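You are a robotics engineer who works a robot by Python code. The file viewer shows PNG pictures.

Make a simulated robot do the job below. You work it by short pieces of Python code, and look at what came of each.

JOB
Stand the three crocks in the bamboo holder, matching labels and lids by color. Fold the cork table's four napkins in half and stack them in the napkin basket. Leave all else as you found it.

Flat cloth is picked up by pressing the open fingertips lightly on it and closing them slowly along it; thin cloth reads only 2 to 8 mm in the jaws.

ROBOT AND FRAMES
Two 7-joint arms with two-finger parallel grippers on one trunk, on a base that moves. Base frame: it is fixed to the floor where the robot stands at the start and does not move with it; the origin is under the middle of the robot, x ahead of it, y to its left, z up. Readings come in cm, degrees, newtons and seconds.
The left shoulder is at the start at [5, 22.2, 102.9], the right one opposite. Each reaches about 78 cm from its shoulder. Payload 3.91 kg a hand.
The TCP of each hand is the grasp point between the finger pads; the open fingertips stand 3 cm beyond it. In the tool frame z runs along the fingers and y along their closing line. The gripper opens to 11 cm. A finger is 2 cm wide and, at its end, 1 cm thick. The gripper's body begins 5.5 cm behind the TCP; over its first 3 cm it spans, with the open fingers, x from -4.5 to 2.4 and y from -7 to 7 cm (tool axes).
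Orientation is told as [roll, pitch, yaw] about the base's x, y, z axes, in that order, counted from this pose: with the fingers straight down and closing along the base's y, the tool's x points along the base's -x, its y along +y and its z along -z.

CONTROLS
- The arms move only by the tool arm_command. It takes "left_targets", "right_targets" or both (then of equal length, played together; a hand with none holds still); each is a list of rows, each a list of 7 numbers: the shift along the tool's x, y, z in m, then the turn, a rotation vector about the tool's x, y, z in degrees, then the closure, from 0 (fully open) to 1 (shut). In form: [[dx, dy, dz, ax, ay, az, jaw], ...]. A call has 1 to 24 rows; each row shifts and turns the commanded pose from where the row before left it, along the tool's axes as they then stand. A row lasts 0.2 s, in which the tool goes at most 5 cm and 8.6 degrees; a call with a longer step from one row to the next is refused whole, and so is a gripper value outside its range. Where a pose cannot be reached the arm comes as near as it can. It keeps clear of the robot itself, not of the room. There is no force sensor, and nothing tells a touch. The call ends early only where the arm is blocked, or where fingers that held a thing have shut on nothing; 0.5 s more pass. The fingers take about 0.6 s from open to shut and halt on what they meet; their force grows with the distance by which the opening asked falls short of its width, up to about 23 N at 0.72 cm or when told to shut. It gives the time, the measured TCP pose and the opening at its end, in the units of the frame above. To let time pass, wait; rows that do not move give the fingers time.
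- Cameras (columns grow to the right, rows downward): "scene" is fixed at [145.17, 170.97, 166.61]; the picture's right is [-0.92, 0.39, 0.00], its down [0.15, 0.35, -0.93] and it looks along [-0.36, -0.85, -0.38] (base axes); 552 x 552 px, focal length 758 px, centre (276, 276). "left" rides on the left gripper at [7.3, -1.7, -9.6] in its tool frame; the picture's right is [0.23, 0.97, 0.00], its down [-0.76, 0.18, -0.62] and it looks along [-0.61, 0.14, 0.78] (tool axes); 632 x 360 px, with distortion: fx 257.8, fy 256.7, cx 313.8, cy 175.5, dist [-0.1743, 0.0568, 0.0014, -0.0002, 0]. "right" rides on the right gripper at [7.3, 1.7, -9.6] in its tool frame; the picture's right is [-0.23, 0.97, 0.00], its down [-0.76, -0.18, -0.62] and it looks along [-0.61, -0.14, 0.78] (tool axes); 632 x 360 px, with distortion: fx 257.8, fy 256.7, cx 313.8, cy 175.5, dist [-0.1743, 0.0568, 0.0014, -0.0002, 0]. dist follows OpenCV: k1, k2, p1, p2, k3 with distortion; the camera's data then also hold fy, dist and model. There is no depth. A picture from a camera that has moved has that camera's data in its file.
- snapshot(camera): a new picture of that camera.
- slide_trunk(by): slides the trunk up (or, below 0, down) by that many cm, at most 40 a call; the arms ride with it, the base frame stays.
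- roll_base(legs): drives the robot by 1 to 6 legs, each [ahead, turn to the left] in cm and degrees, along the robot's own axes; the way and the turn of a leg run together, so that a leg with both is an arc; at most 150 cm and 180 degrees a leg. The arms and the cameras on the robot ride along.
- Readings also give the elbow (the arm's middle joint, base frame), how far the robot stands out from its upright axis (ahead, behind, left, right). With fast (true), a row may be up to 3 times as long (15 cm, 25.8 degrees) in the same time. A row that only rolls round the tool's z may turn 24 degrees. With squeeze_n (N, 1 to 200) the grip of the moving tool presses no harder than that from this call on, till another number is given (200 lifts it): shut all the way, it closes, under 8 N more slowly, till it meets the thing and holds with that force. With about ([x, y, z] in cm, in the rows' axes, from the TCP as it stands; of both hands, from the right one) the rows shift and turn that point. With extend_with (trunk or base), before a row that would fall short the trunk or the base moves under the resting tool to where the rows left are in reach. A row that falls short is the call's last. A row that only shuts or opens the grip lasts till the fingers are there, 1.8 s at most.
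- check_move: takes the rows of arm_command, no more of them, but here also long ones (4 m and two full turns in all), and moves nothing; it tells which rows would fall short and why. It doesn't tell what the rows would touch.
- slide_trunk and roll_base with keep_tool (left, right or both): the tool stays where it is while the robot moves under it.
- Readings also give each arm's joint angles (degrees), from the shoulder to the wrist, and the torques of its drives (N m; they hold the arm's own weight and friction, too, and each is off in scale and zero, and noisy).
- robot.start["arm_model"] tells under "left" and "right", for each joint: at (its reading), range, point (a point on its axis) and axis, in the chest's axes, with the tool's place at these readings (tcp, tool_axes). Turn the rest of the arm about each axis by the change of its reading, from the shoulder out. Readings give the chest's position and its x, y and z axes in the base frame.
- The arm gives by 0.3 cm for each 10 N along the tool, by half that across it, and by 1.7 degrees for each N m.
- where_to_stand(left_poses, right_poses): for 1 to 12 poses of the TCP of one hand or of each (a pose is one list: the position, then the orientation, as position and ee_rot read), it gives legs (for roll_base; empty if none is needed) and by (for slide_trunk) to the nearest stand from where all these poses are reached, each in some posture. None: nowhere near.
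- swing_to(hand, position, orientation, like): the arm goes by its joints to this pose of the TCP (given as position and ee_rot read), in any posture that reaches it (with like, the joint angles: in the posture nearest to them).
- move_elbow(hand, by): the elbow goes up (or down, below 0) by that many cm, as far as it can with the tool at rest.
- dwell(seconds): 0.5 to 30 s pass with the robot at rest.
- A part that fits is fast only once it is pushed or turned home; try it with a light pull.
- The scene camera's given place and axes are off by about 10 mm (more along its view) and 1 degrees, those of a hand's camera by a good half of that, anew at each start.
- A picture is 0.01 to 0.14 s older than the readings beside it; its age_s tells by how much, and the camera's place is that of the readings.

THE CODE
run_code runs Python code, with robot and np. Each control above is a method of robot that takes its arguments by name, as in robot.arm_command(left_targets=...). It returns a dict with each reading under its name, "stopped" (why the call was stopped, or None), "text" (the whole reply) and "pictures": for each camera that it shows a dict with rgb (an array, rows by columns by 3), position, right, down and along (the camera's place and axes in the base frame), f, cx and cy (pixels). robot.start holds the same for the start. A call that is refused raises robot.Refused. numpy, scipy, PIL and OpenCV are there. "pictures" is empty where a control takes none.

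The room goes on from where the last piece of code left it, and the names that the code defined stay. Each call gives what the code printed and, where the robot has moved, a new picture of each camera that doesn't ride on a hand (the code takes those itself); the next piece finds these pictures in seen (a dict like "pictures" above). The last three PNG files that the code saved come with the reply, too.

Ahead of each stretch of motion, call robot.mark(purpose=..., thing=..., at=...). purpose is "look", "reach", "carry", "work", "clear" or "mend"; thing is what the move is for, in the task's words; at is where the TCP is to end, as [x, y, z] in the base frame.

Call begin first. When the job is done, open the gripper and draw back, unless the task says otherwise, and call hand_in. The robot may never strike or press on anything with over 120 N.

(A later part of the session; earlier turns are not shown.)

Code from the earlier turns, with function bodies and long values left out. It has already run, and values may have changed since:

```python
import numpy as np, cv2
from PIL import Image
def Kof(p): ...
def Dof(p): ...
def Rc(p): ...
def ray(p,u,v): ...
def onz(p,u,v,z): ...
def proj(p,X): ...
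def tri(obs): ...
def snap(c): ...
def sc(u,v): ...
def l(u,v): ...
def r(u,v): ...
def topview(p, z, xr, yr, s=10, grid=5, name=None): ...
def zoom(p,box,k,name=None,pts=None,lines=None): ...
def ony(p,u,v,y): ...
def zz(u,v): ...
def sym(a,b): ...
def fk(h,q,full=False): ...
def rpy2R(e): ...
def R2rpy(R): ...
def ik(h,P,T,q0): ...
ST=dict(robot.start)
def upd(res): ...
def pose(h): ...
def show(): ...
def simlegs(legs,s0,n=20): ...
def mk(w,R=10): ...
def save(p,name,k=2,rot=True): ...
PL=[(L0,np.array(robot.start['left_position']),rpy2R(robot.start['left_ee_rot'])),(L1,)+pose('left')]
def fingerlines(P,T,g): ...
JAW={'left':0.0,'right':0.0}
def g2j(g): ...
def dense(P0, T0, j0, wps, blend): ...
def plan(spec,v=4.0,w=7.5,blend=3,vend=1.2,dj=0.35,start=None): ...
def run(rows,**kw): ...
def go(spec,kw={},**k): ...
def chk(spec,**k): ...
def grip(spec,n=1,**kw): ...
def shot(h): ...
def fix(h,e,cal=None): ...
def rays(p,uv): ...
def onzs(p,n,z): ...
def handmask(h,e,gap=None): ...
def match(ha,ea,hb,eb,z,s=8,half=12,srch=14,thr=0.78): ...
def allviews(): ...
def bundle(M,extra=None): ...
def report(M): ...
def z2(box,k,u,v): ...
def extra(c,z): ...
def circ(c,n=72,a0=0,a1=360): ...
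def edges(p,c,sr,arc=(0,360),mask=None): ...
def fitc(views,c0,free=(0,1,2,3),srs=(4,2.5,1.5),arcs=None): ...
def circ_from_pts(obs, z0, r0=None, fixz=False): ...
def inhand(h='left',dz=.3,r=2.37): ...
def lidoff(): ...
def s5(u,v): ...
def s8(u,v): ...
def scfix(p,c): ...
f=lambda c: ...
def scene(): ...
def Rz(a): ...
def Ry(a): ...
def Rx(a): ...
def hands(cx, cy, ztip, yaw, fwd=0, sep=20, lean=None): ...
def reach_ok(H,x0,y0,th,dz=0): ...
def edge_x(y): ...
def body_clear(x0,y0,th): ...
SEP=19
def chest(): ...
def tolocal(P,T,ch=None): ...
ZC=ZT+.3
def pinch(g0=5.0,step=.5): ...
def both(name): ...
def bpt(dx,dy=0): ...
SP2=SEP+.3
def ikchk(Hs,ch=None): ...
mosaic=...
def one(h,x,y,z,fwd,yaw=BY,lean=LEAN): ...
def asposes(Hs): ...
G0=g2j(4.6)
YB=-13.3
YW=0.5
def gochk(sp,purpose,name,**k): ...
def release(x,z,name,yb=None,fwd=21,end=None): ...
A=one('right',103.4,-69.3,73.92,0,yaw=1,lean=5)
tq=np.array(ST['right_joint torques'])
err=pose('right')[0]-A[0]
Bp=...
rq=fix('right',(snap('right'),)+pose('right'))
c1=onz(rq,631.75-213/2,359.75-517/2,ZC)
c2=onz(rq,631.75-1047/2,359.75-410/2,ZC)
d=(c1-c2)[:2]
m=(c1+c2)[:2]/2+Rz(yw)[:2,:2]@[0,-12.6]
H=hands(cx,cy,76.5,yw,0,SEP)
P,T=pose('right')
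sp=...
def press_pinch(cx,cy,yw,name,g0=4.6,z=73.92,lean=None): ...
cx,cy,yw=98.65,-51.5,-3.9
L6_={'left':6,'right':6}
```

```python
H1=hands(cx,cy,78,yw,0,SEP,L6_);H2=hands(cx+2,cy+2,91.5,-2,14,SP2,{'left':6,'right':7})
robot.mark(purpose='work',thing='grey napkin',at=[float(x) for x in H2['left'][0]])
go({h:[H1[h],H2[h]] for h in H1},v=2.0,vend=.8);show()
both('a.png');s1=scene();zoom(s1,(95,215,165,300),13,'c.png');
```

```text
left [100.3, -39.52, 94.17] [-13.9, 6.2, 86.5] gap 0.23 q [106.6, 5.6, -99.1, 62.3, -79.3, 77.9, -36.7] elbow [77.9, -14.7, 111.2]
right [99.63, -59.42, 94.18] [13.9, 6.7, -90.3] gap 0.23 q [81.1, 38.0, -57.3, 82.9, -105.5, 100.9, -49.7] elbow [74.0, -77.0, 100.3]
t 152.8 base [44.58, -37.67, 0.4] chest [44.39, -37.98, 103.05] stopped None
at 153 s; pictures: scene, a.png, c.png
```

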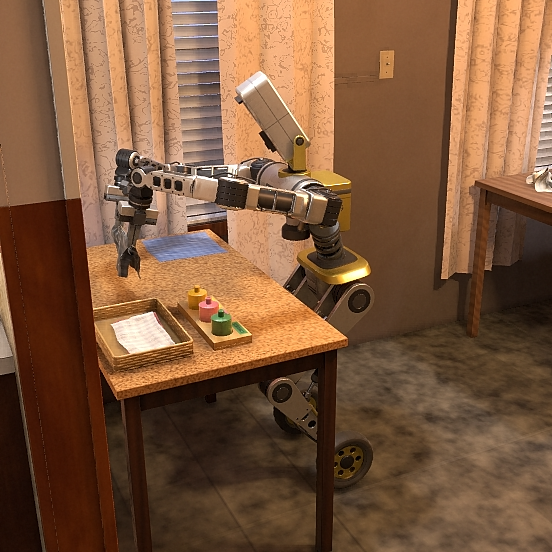

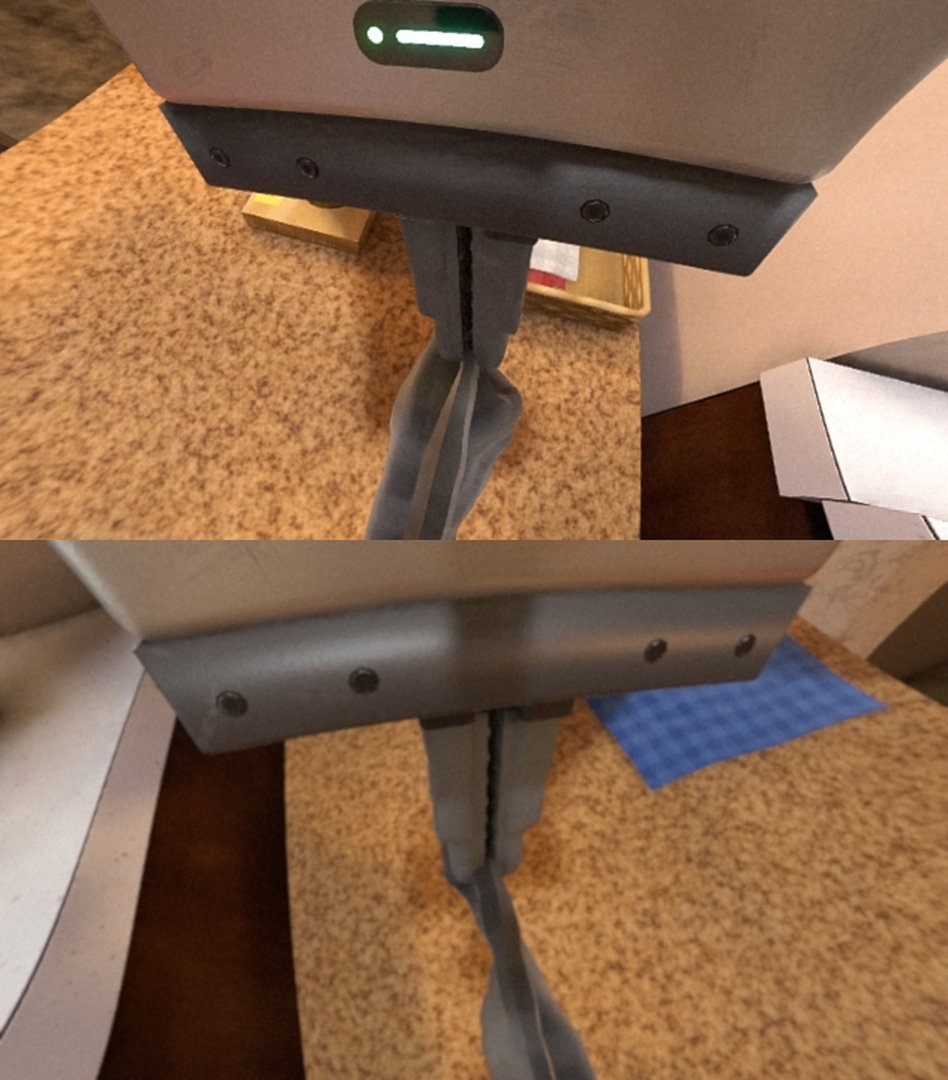

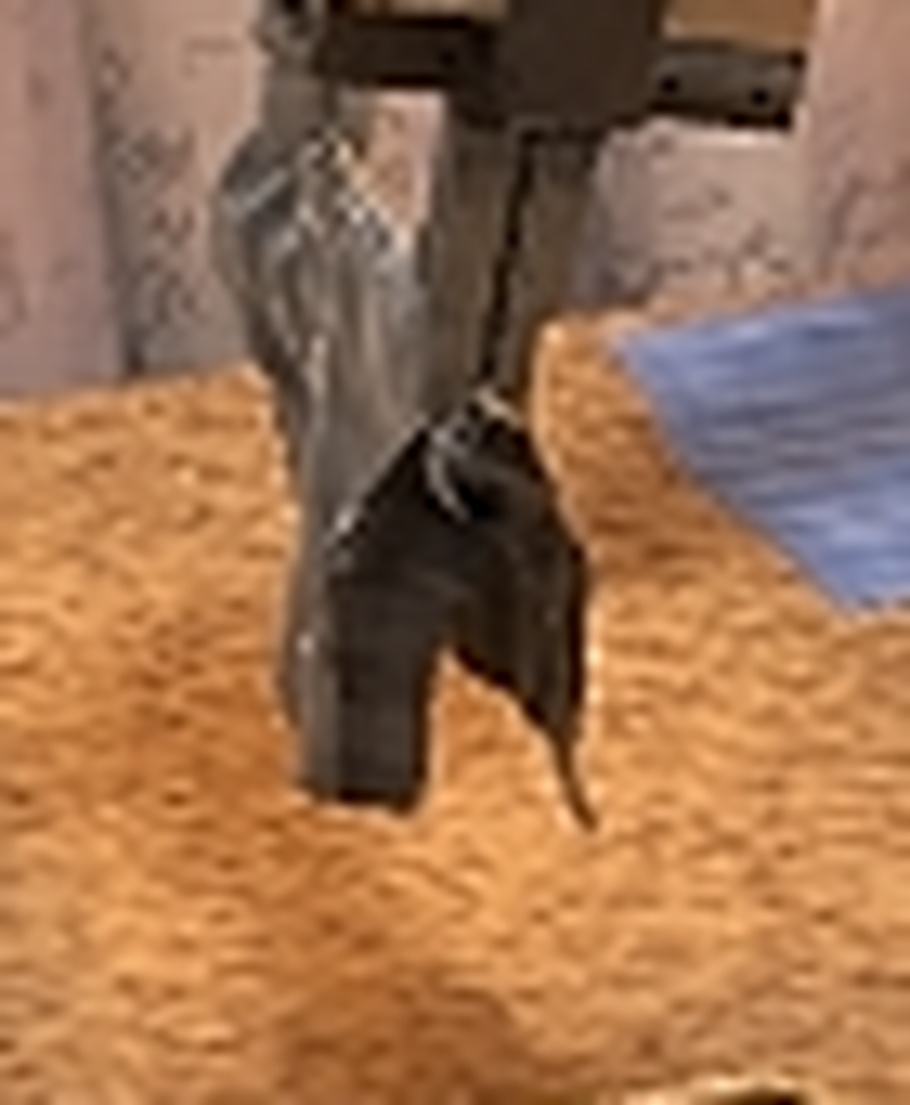

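```python
LN={'left':6,'right':9}
HB=hands(112.3,YB,89.3,YW,50,SP2,LN);Hm=hands(107,-28,92,0,36,SP2,LN)
if gochk({h:[Hm[h],HB[h]] for h in HB},'carry','grey napkin',v=3,w=5,blend=8,vend=.6):
    show();both('a.png');s1=scene();zoom(s1,(85,265,165,365),11,'c.png')
```

```text
15 every row is in reach
left [109.94, -3.31, 91.27] [-50.1, 3.7, 85.8] gap 0.23 q [100.1, 53.9, -105.0, 76.9, -101.1, 36.8, -61.0] elbow [68.0, 7.3, 105.8]
right [110.13, -23.4, 91.07] [50.2, 5.9, -82.4] gap 0.23 q [85.9, -19.6, -77.5, 33.6, -139.9, 57.2, -32.6] elbow [76.8, -48.2, 101.5]
t 156.7 base [44.58, -37.67, 0.4] chest [44.4, -37.98, 103.02] stopped None
at 157 s; pictures: scene, a.png, c.png
```

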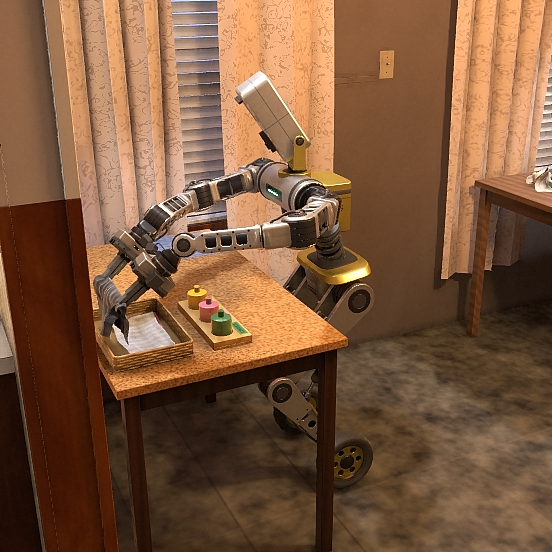

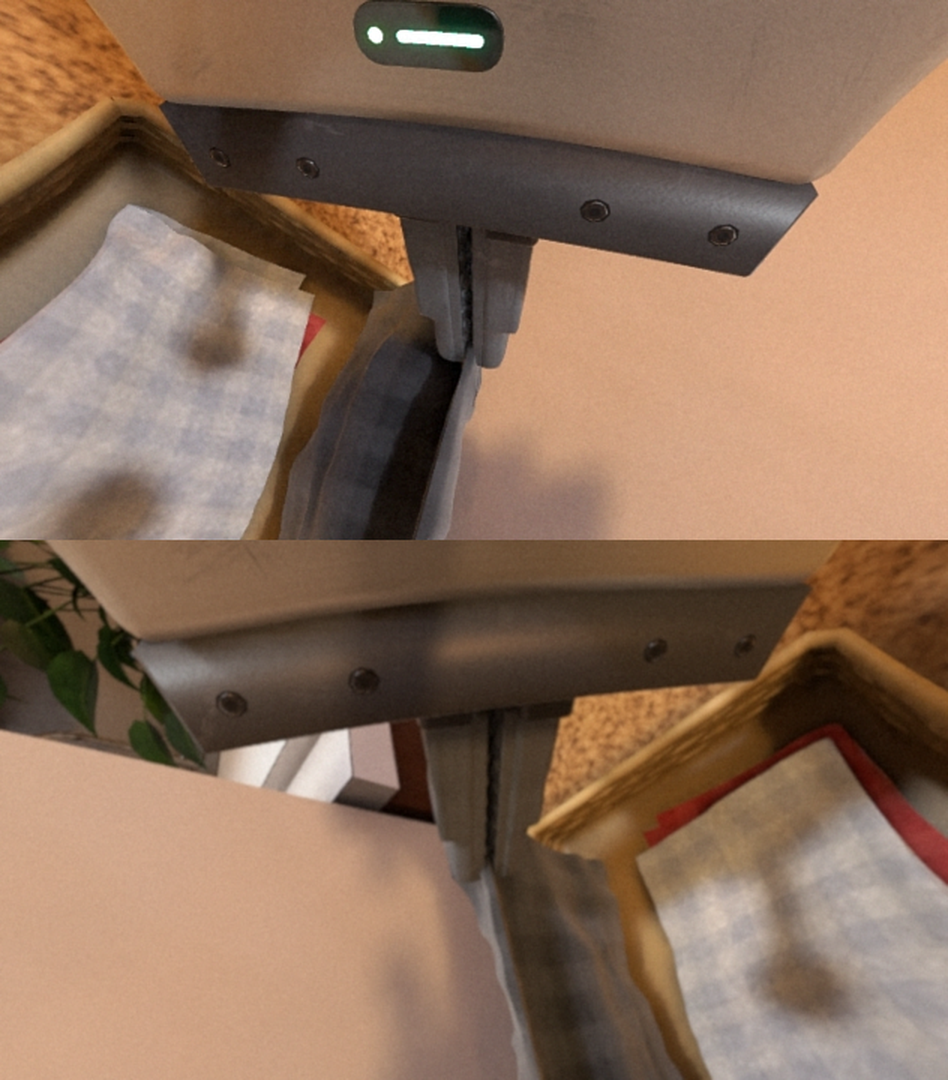

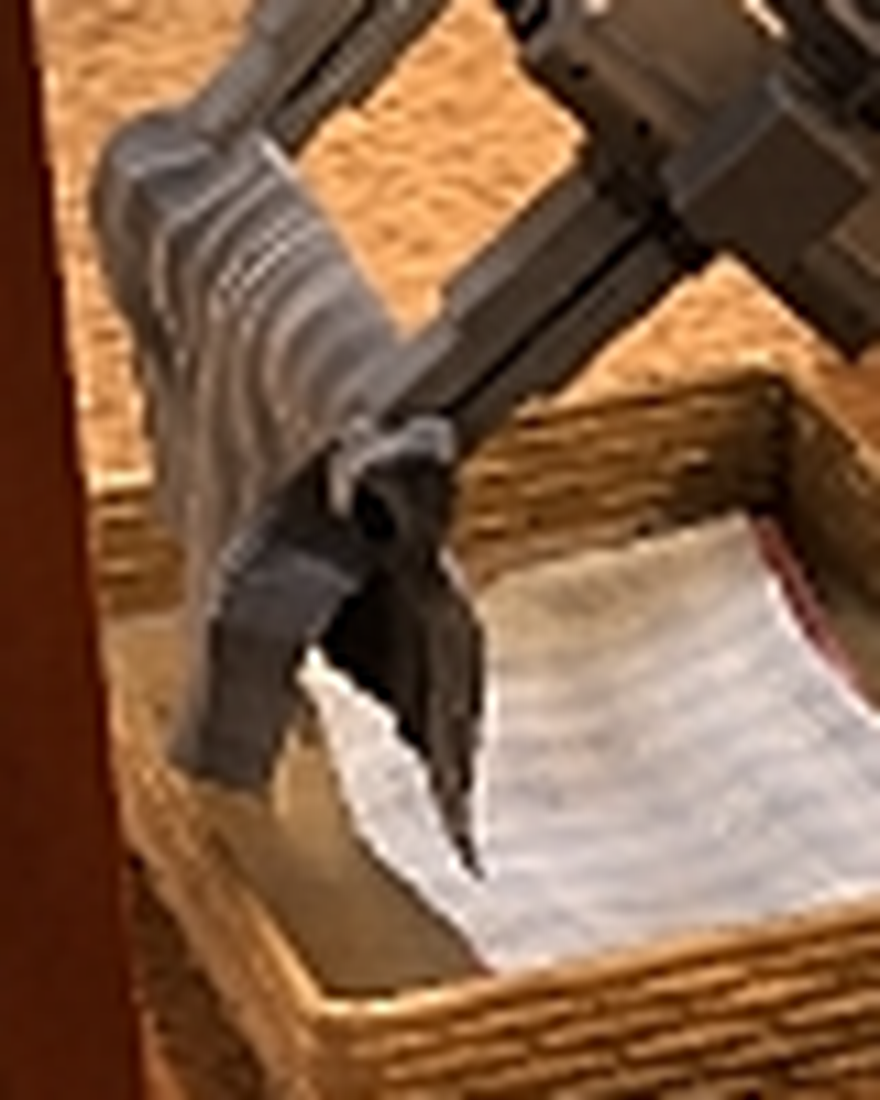

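```python
W=[hands(111,YB,86.8,YW,46,SP2,LN),hands(106.2,YB,81.9,YW,34,SP2,LN),hands(101.2,YB,77.4,YW,21,SP2,LN)]
if gochk({h:[w_[h] for w_ in W] for h in('left','right')},'carry','grey napkin',v=1.3,w=4,vend=.6):
    show();both('a.png');s1=scene();zoom(s1,(85,290,195,375),11,'c.png');mosaic(76.5,'b.png')
```

```text
13 every row is in reach
left [100.13, -3.29, 80.21] [-21.0, 5.5, 88.3] gap 0.23 q [97.0, 56.8, -110.1, 82.6, -88.0, 55.0, -65.0] elbow [67.0, 8.2, 104.4]
right [100.32, -23.4, 80.18] [21.4, 8.4, -86.1] gap 0.23 q [76.2, -16.1, -74.7, 44.3, -126.0, 74.5, -32.7] elbow [76.8, -49.9, 96.7]
t 160.0 base [44.58, -37.67, 0.4] chest [44.39, -37.98, 102.94] stopped None
at 160 s; pictures: scene, a.png, c.png, b.png
```

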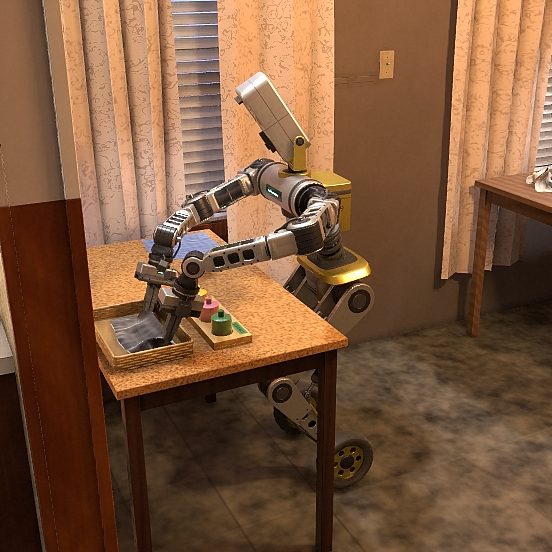

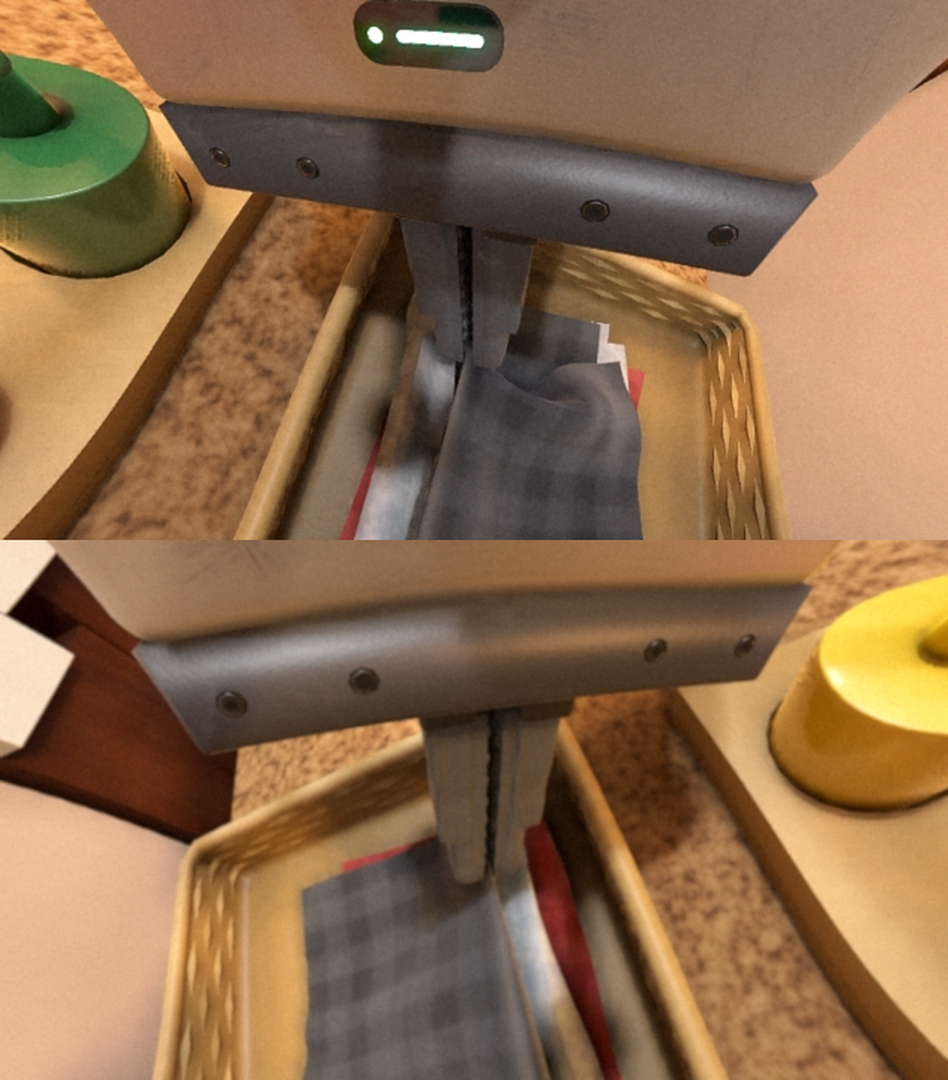

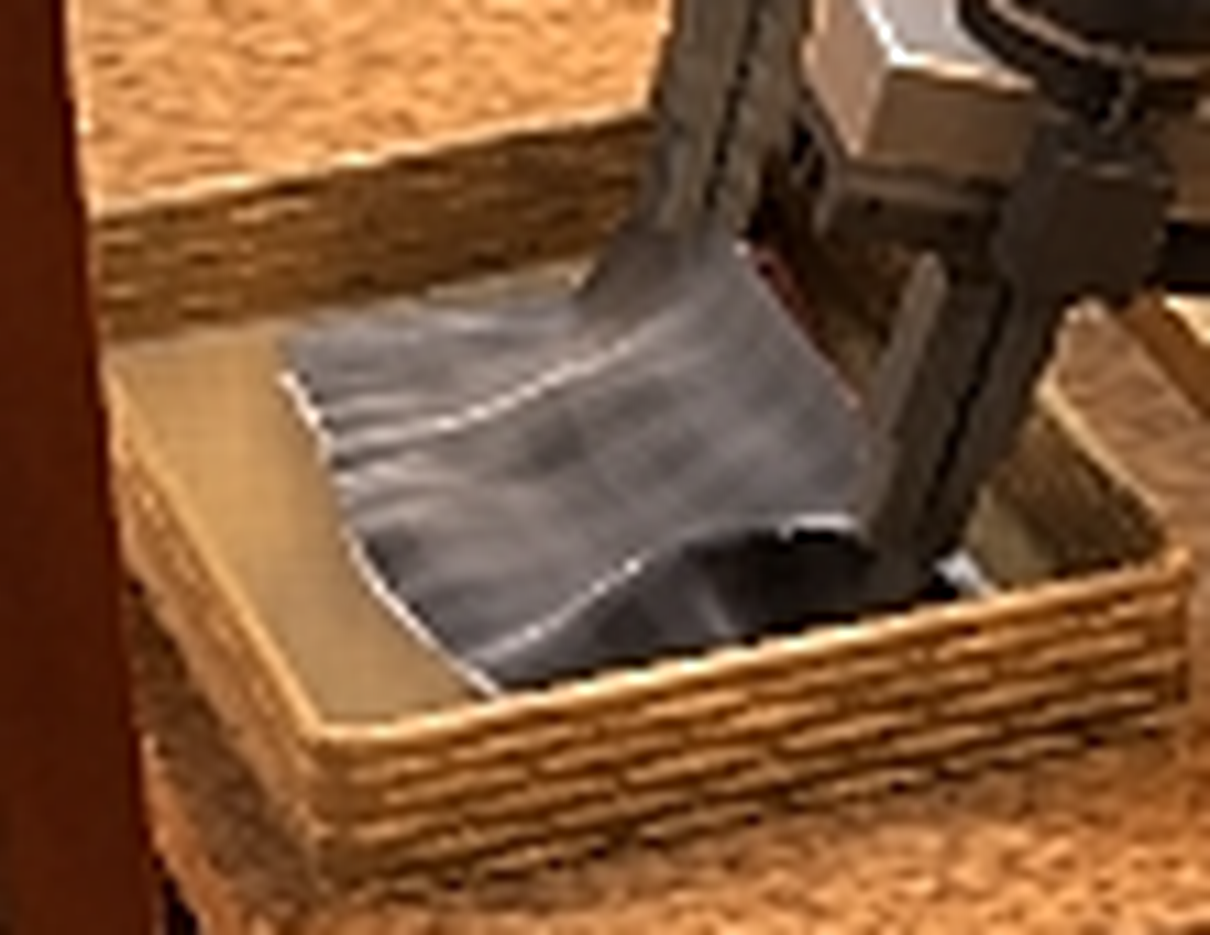

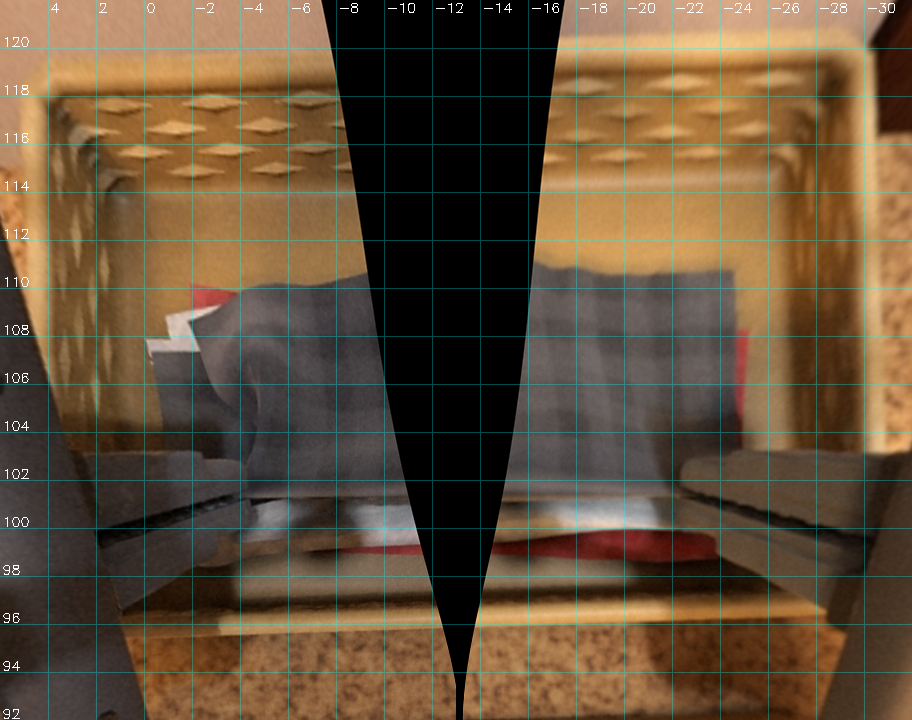

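```python
def release(x,z,name,ln=None,fwd=21,end=None):
    U0=hands(x-.5,YB,z,YW,fwd,SP2,ln);U1=hands(x-1.1,YB,z+2.5,YW,fwd-3,SP2,ln);U2=end or hands(100.3,YB-2,88,YW,8,SEP+1)
    robot.mark(purpose='clear',thing=name,at=[float(v) for v in U2['left'][0]])
    go({h:[U0[h]+(g2j(2.0),)] for h in U0},dj=.1)
    go({h:[U1[h]+(g2j(2.2),),U2[h]+(G0,)] for h in U1},v=2.5,vend=1);show()
release(101.2,77.4,'grey napkin',LN)
shot('left');shot('right');lq=fix('left',PL[-1]);im=zoom(lq,(190,0,380,160),6);Image.fromarray(im[::-1,::-1]).save('a.png');s1=scene();zoom(s1,(85,290,195,375),11,'c.png');mosaic(76.5,'b.png')
```

```text
left [99.7, -4.87, 90.97] [-8.5, 8.8, 89.0] gap 4.67 q [106.9, 49.7, -105.5, 70.9, -73.3, 80.3, -71.3] elbow [69.2, 5.8, 108.6]
right [99.83, -25.73, 90.95] [8.4, 8.8, -88.2] gap 4.67 q [90.0, -19.2, -64.7, 31.2, -112.1, 90.6, -42.9] elbow [77.0, -48.5, 103.9]
t 163.2 base [44.58, -37.67, 0.4] chest [44.39, -37.98, 103.06] stopped None
at 163 s; pictures: scene, a.png, c.png, b.png
```

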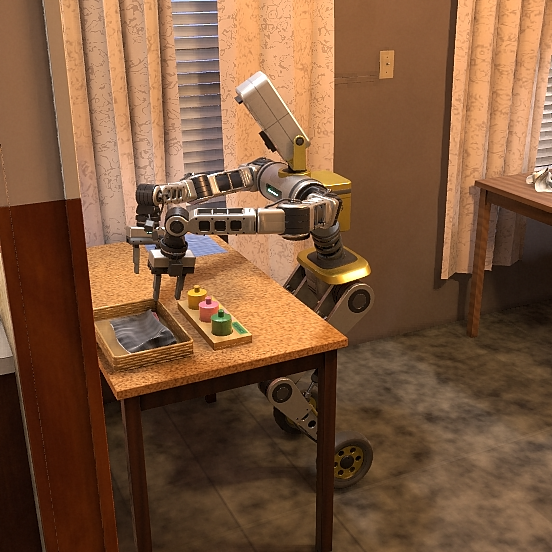

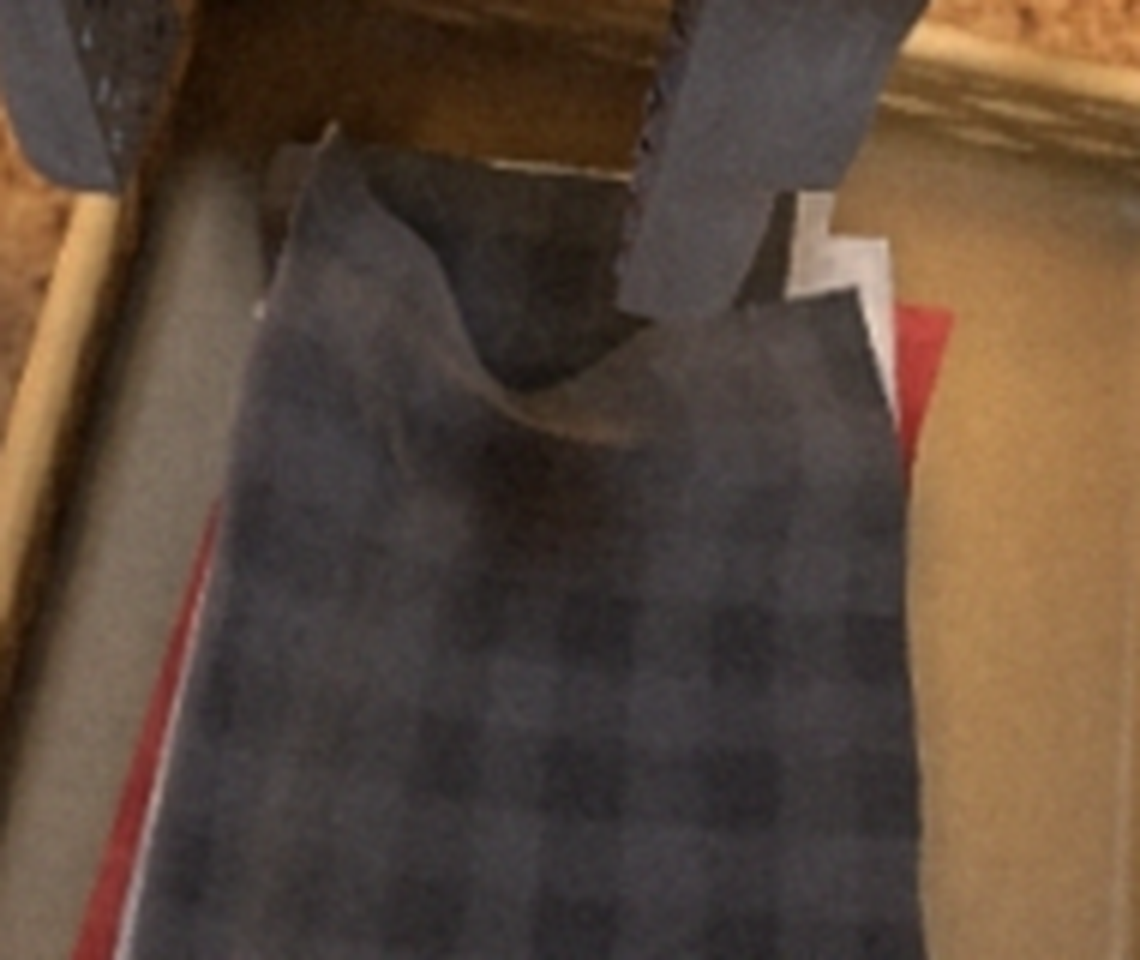

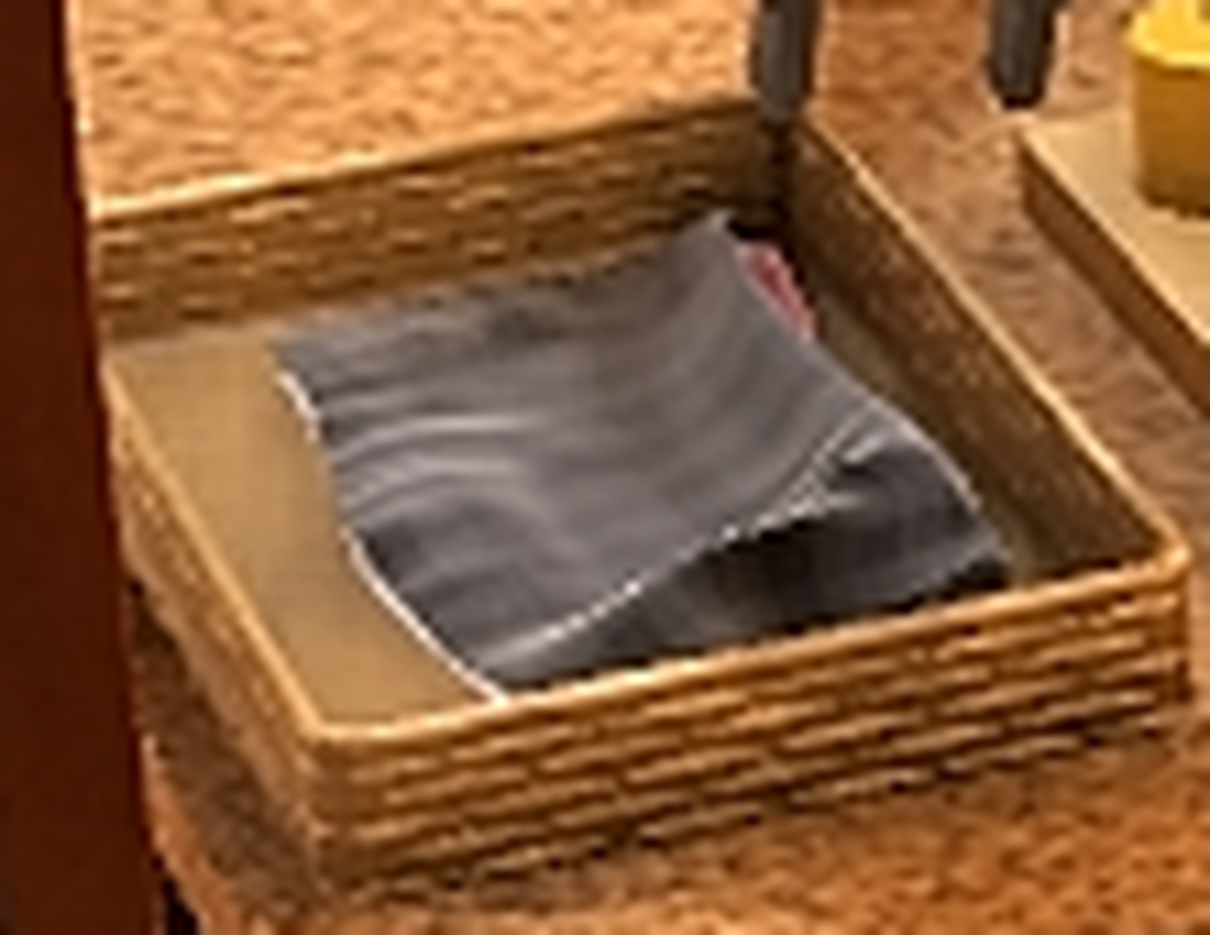

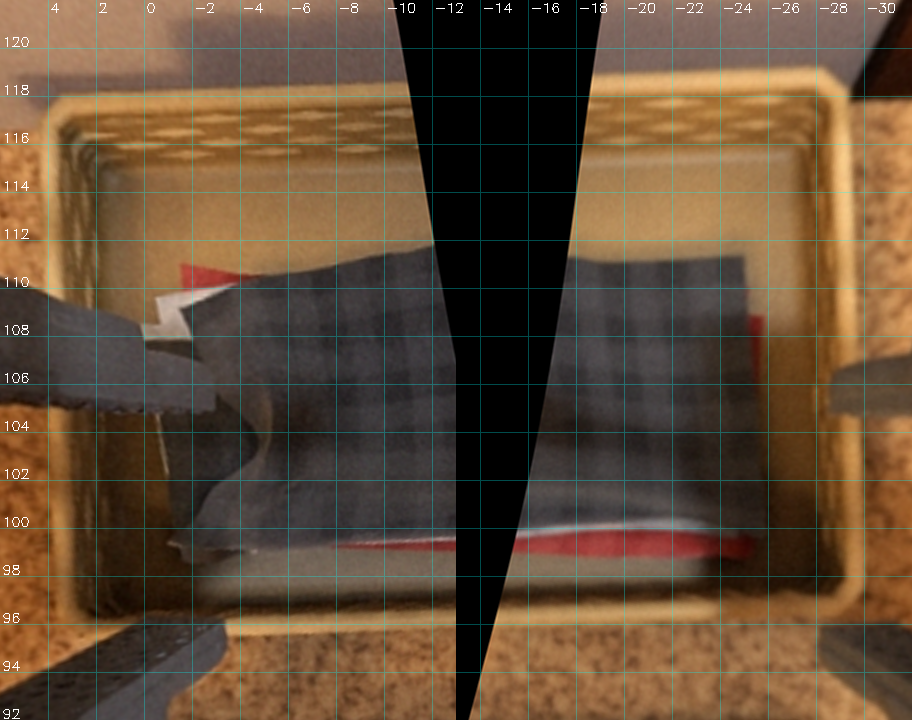

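```python
# near finger (centre) at x=100.4, far finger at 107.6
gA=6.3;xA=104.0;yA=-3.2;lnA=-6
A1=one('left',xA,yA,79.5,0,yaw=0,lean=lnA);A0=one('left',xA,yA,76.3,0,yaw=0,lean=lnA)
Bq=one('left',xA+1.4,yA+.3,76.3,0,yaw=0,lean=lnA)
print(ik('left',*tolocal(*Bq),ST['left_joint angles']))
tq=np.array(ST['left_joint torques'])
if gochk({'left':[A1+(g2j(gA),),A0]},'mend','grey napkin',v=2.2,vend=.4,blend=1):
    print(pose('left')[0]-A0[0],np.array(ST['left_joint torques'])-tq);show();lq=fix('left',(snap('left'),)+pose('left'));im=zoom(lq,(170,20,430,200),5);Image.fromarray(im[::-1,::-1]).save('a.png');s1=scene();zoom(s1,(85,290,195,375),11,'c.png')
```

```text
(array([  90.85,   25.42, -111.05,   32.75,  -78.05,   80.25,  -83.7 ]), np.float64(0.0024695061763228988))
8 every row is in reach
[-0.03 -0.02 -0.12] [ 2.44  1.88 -2.29 -0.49 -0.18  0.22  0.01]
left [103.97, -3.53, 79.16] [0.4, -5.7, 90.1] gap 6.27 q [92.2, 30.1, -110.8, 42.6, -79.5, 79.7, -78.6] elbow [75.9, -2.3, 103.4]
right [99.85, -25.73, 90.93] [8.4, 8.8, -88.2] gap 4.67 q [89.9, -19.2, -64.7, 31.2, -112.1, 90.6, -42.9] elbow [77.0, -48.5, 103.9]
t 165.1 base [44.58, -37.67, 0.4] chest [44.4, -37.98, 103.06] stopped None
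at 165 s; pictures: scene, a.png, c.png
```

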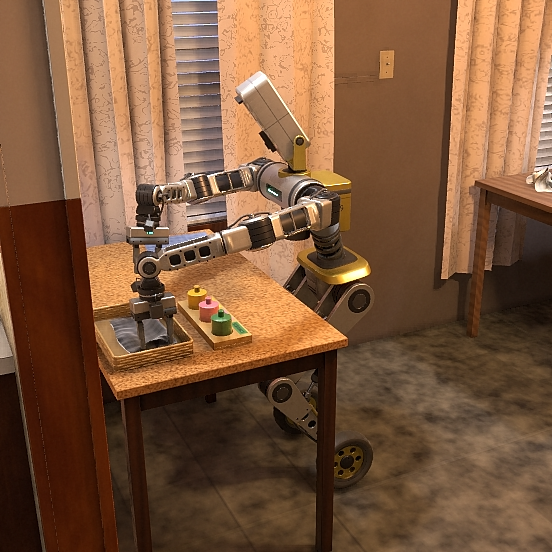

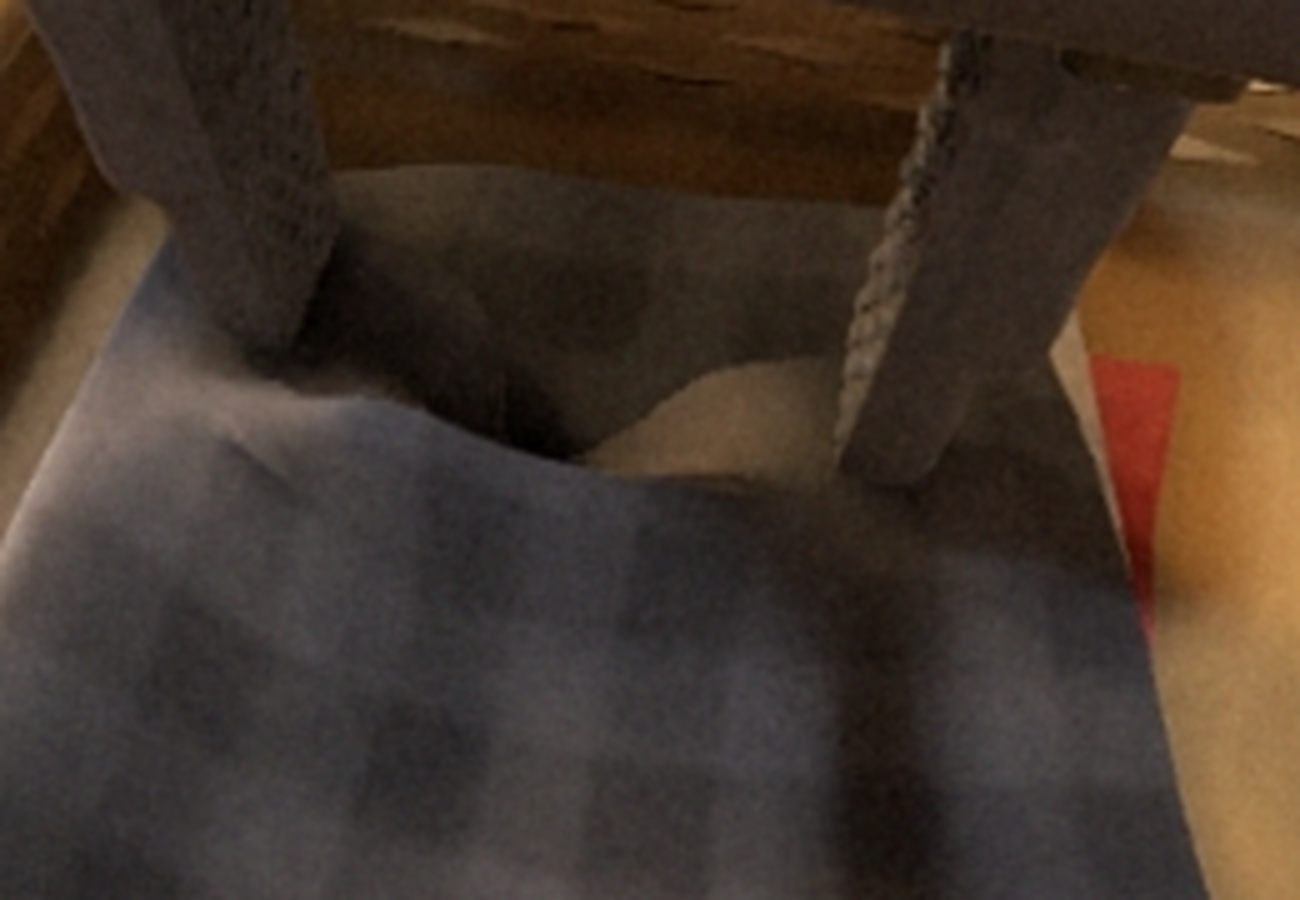

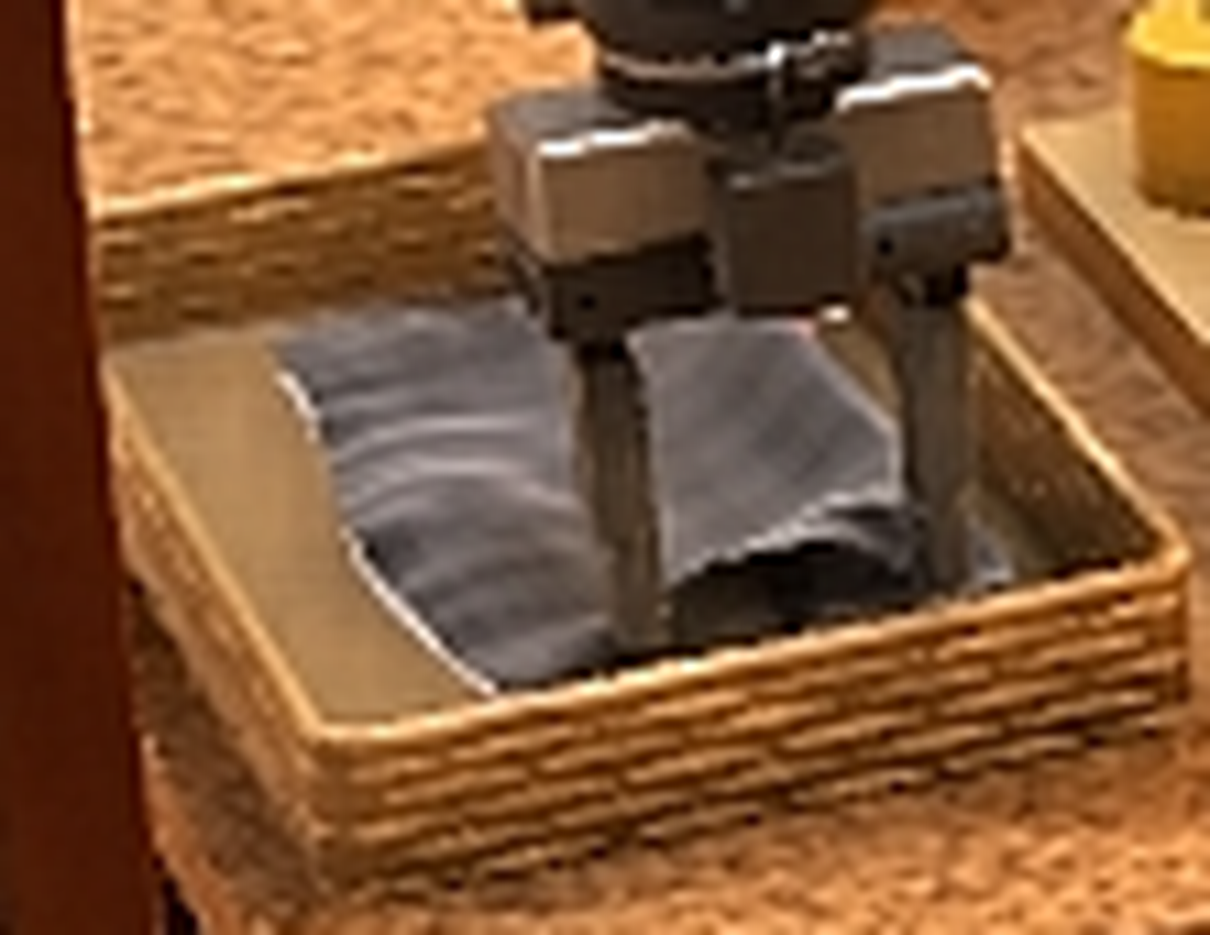

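```python
tq=np.array(ST['left_joint torques']);z0=ST['left_position'][2]
run({'left':[[0,0,.002,0,0,0,JAW['left']]]*3});print(ST['left_position'],ST['left_position'][2]-z0+.6,np.array(ST['left_joint torques'])-tq)
lq=fix('left',(snap('left'),)+pose('left'));im=zoom(lq,(170,20,430,200),5);Image.fromarray(im[::-1,::-1]).save('a.png')
```

```text
[103.99, -3.47, 78.63] 0.06999999999999884 [-0.19 -0.09 -0.07 -0.03  0.05  0.02  0.04]
at 166 s; pictures: scene, a.png
```

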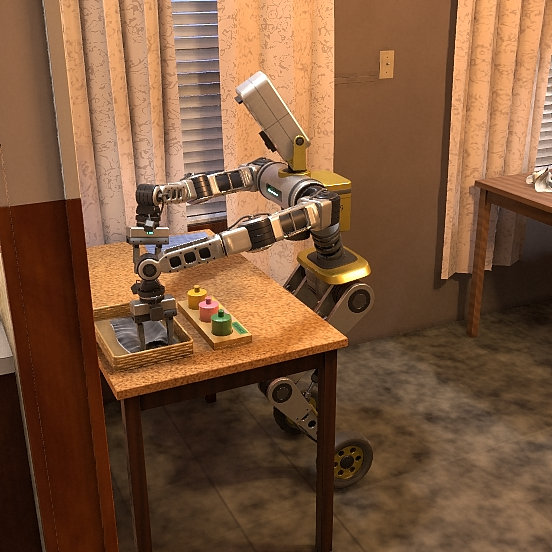

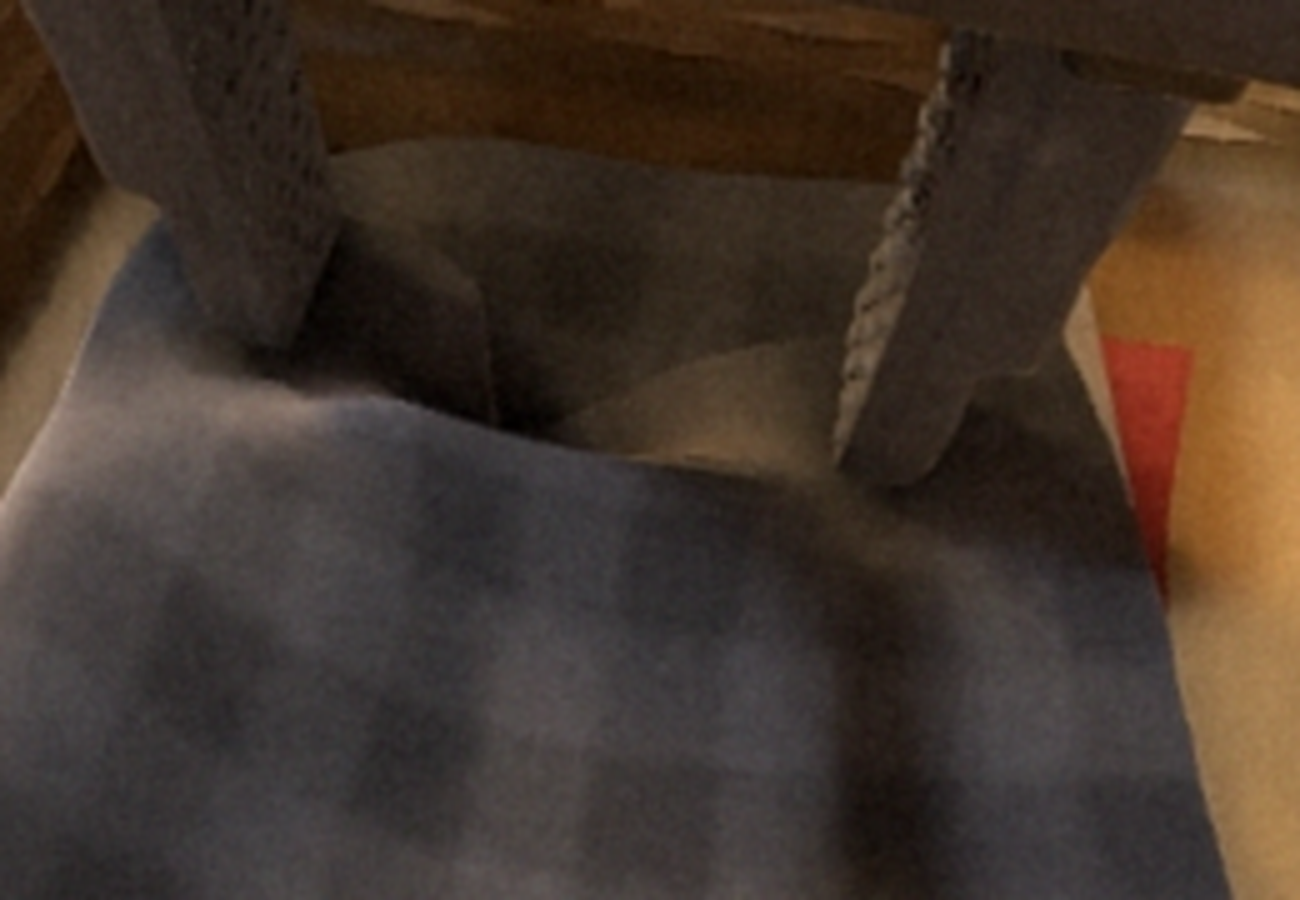

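```python
P,T=pose('left')
robot.mark(purpose='mend',thing='grey napkin',at=[float(x) for x in P+[1.4,.3,0]])
go({'left':[(P+[1.4,.3,0],T,g2j(9.1))]},dj=.06,vend=4);show()
lq=fix('left',(snap('left'),)+pose('left'));im=zoom(lq,(170,20,450,200),5);Image.fromarray(im[::-1,::-1]).save('a.png');s1=scene();zoom(s1,(85,290,195,375),11,'c.png');
```

```text
left [105.32, -3.22, 78.63] [0.3, -6.0, 90.2] gap 9.08 q [89.8, 25.2, -110.1, 32.2, -78.9, 80.2, -83.7] elbow [76.9, -4.6, 102.3]
right [99.85, -25.74, 90.93] [8.4, 8.8, -88.2] gap 4.67 q [89.9, -19.2, -64.7, 31.2, -112.1, 90.6, -42.9] elbow [77.0, -48.5, 103.9]
t 167.5 base [44.58, -37.67, 0.4] chest [44.4, -37.99, 103.06] stopped None
at 167 s; pictures: scene, a.png, c.png
```

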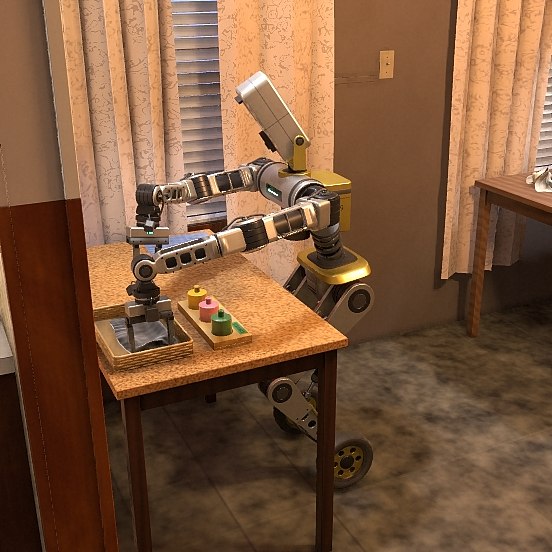

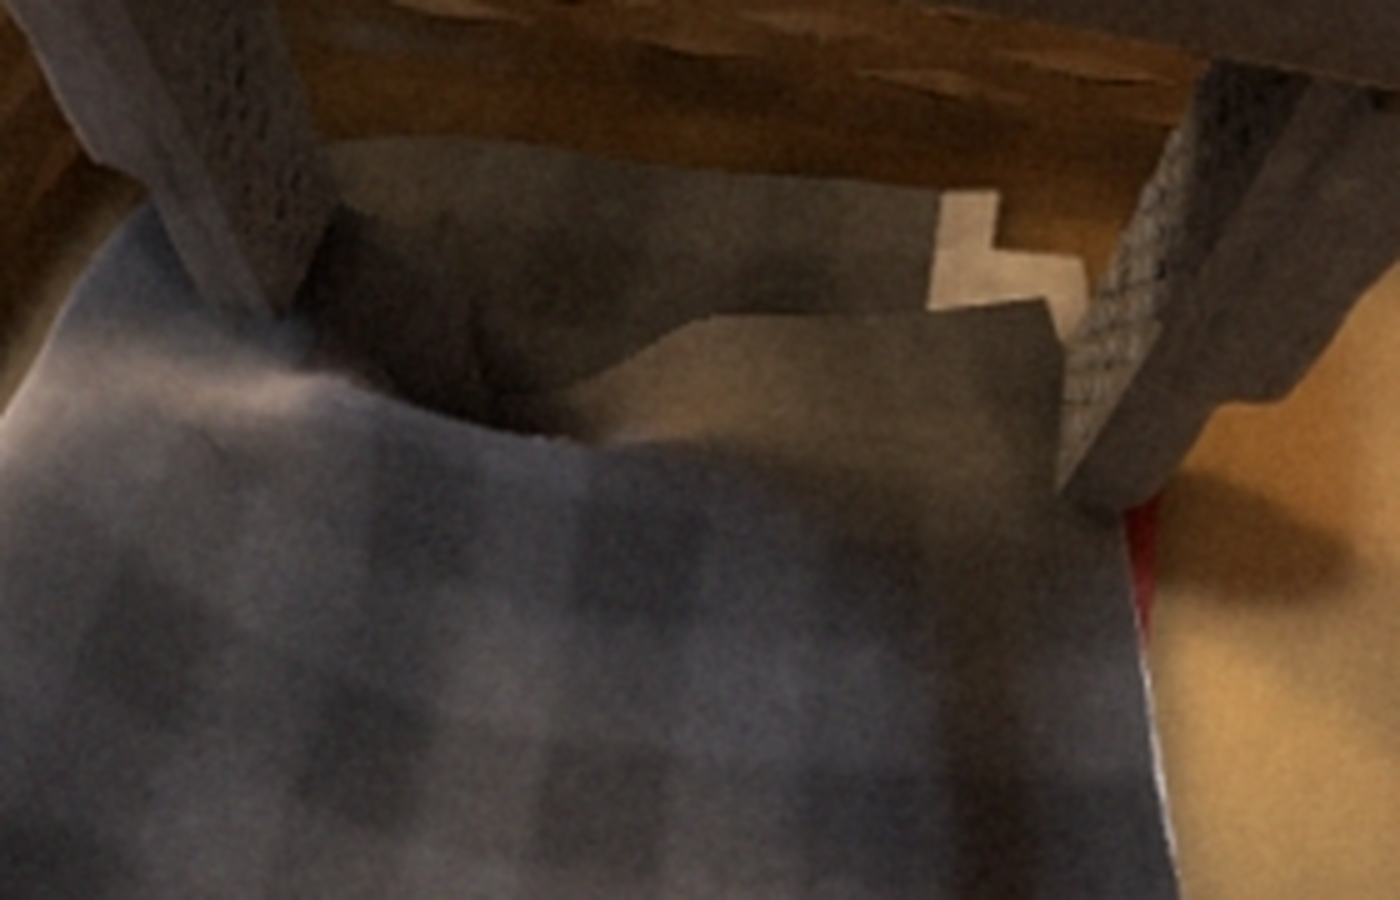

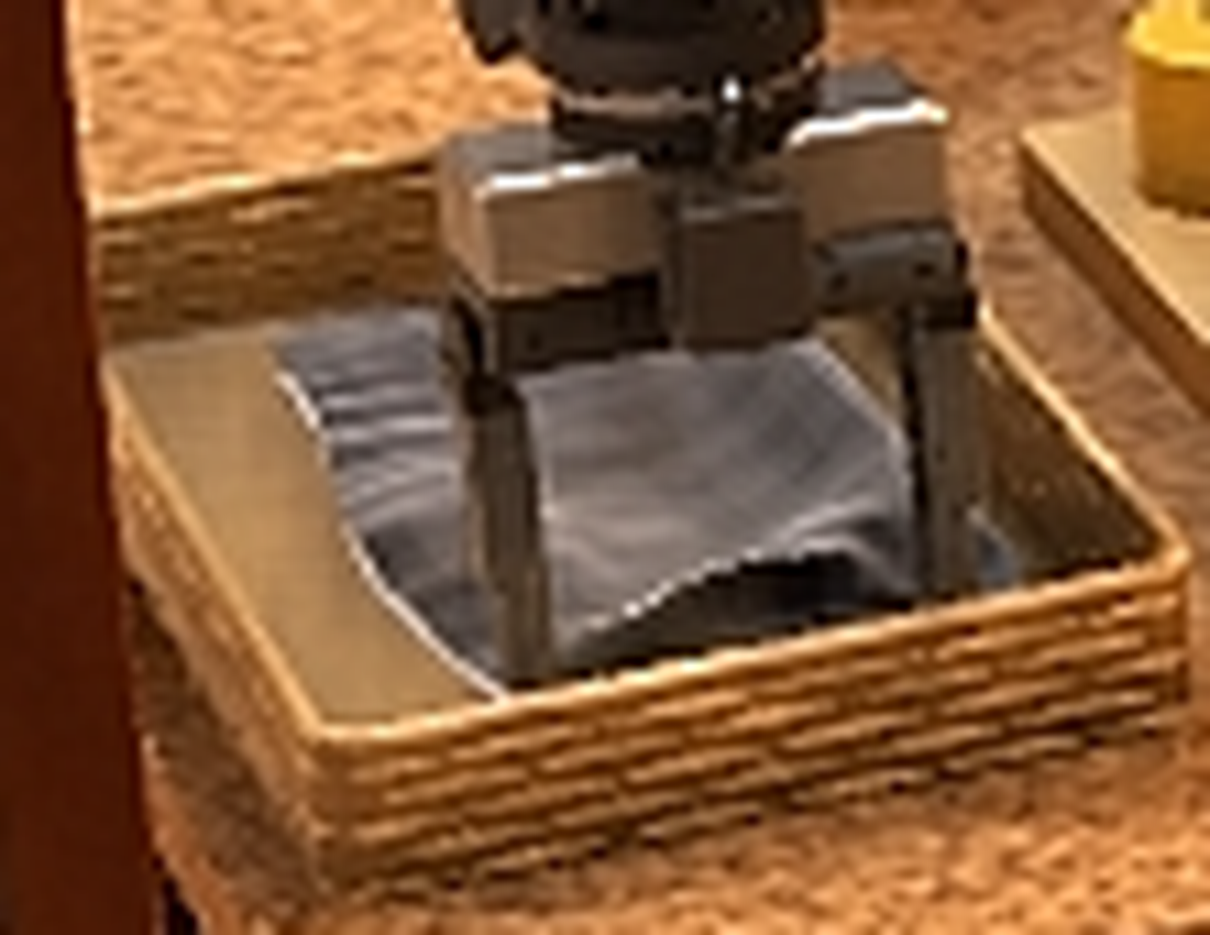

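```python
gA=6.0;xA=103.9;yA=-3.0
A0=one('left',xA,yA,75.0,0,yaw=0,lean=-4)
robot.mark(purpose='mend',thing='grey napkin',at=[float(x) for x in A0[0]])
P,T=pose('left')
go({'left':[(P+[0,0,2.2],T),one('left',xA,yA,78.2,0,yaw=0,lean=-4)+(g2j(gA),),A0]},v=1.3,vend=.4,blend=.7,dj=.1)
print(pose('left')[0]-A0[0],np.array(ST['left_joint torques'])-tq);show()
lq=fix('left',(snap('left'),)+pose('left'));im=zoom(lq,(170,20,450,200),5);Image.fromarray(im[::-1,::-1]).save('a.png')
```

```text
[0.03 0.07 0.06] [-0.53 -0.29  0.03  0.14  0.09  0.06 -0.03]
left [103.93, -3.14, 78.05] [-0.1, -3.8, 90.2] gap 5.85 q [90.5, 31.0, -109.4, 41.9, -79.1, 78.2, -80.0] elbow [75.7, -1.9, 102.6]
right [99.84, -25.74, 90.94] [8.4, 8.8, -88.2] gap 4.67 q [89.9, -19.2, -64.7, 31.2, -112.1, 90.6, -42.9] elbow [77.0, -48.5, 103.9]
t 169.8 base [44.58, -37.67, 0.4] chest [44.39, -37.99, 103.06] stopped None
at 170 s; pictures: scene, a.png
```

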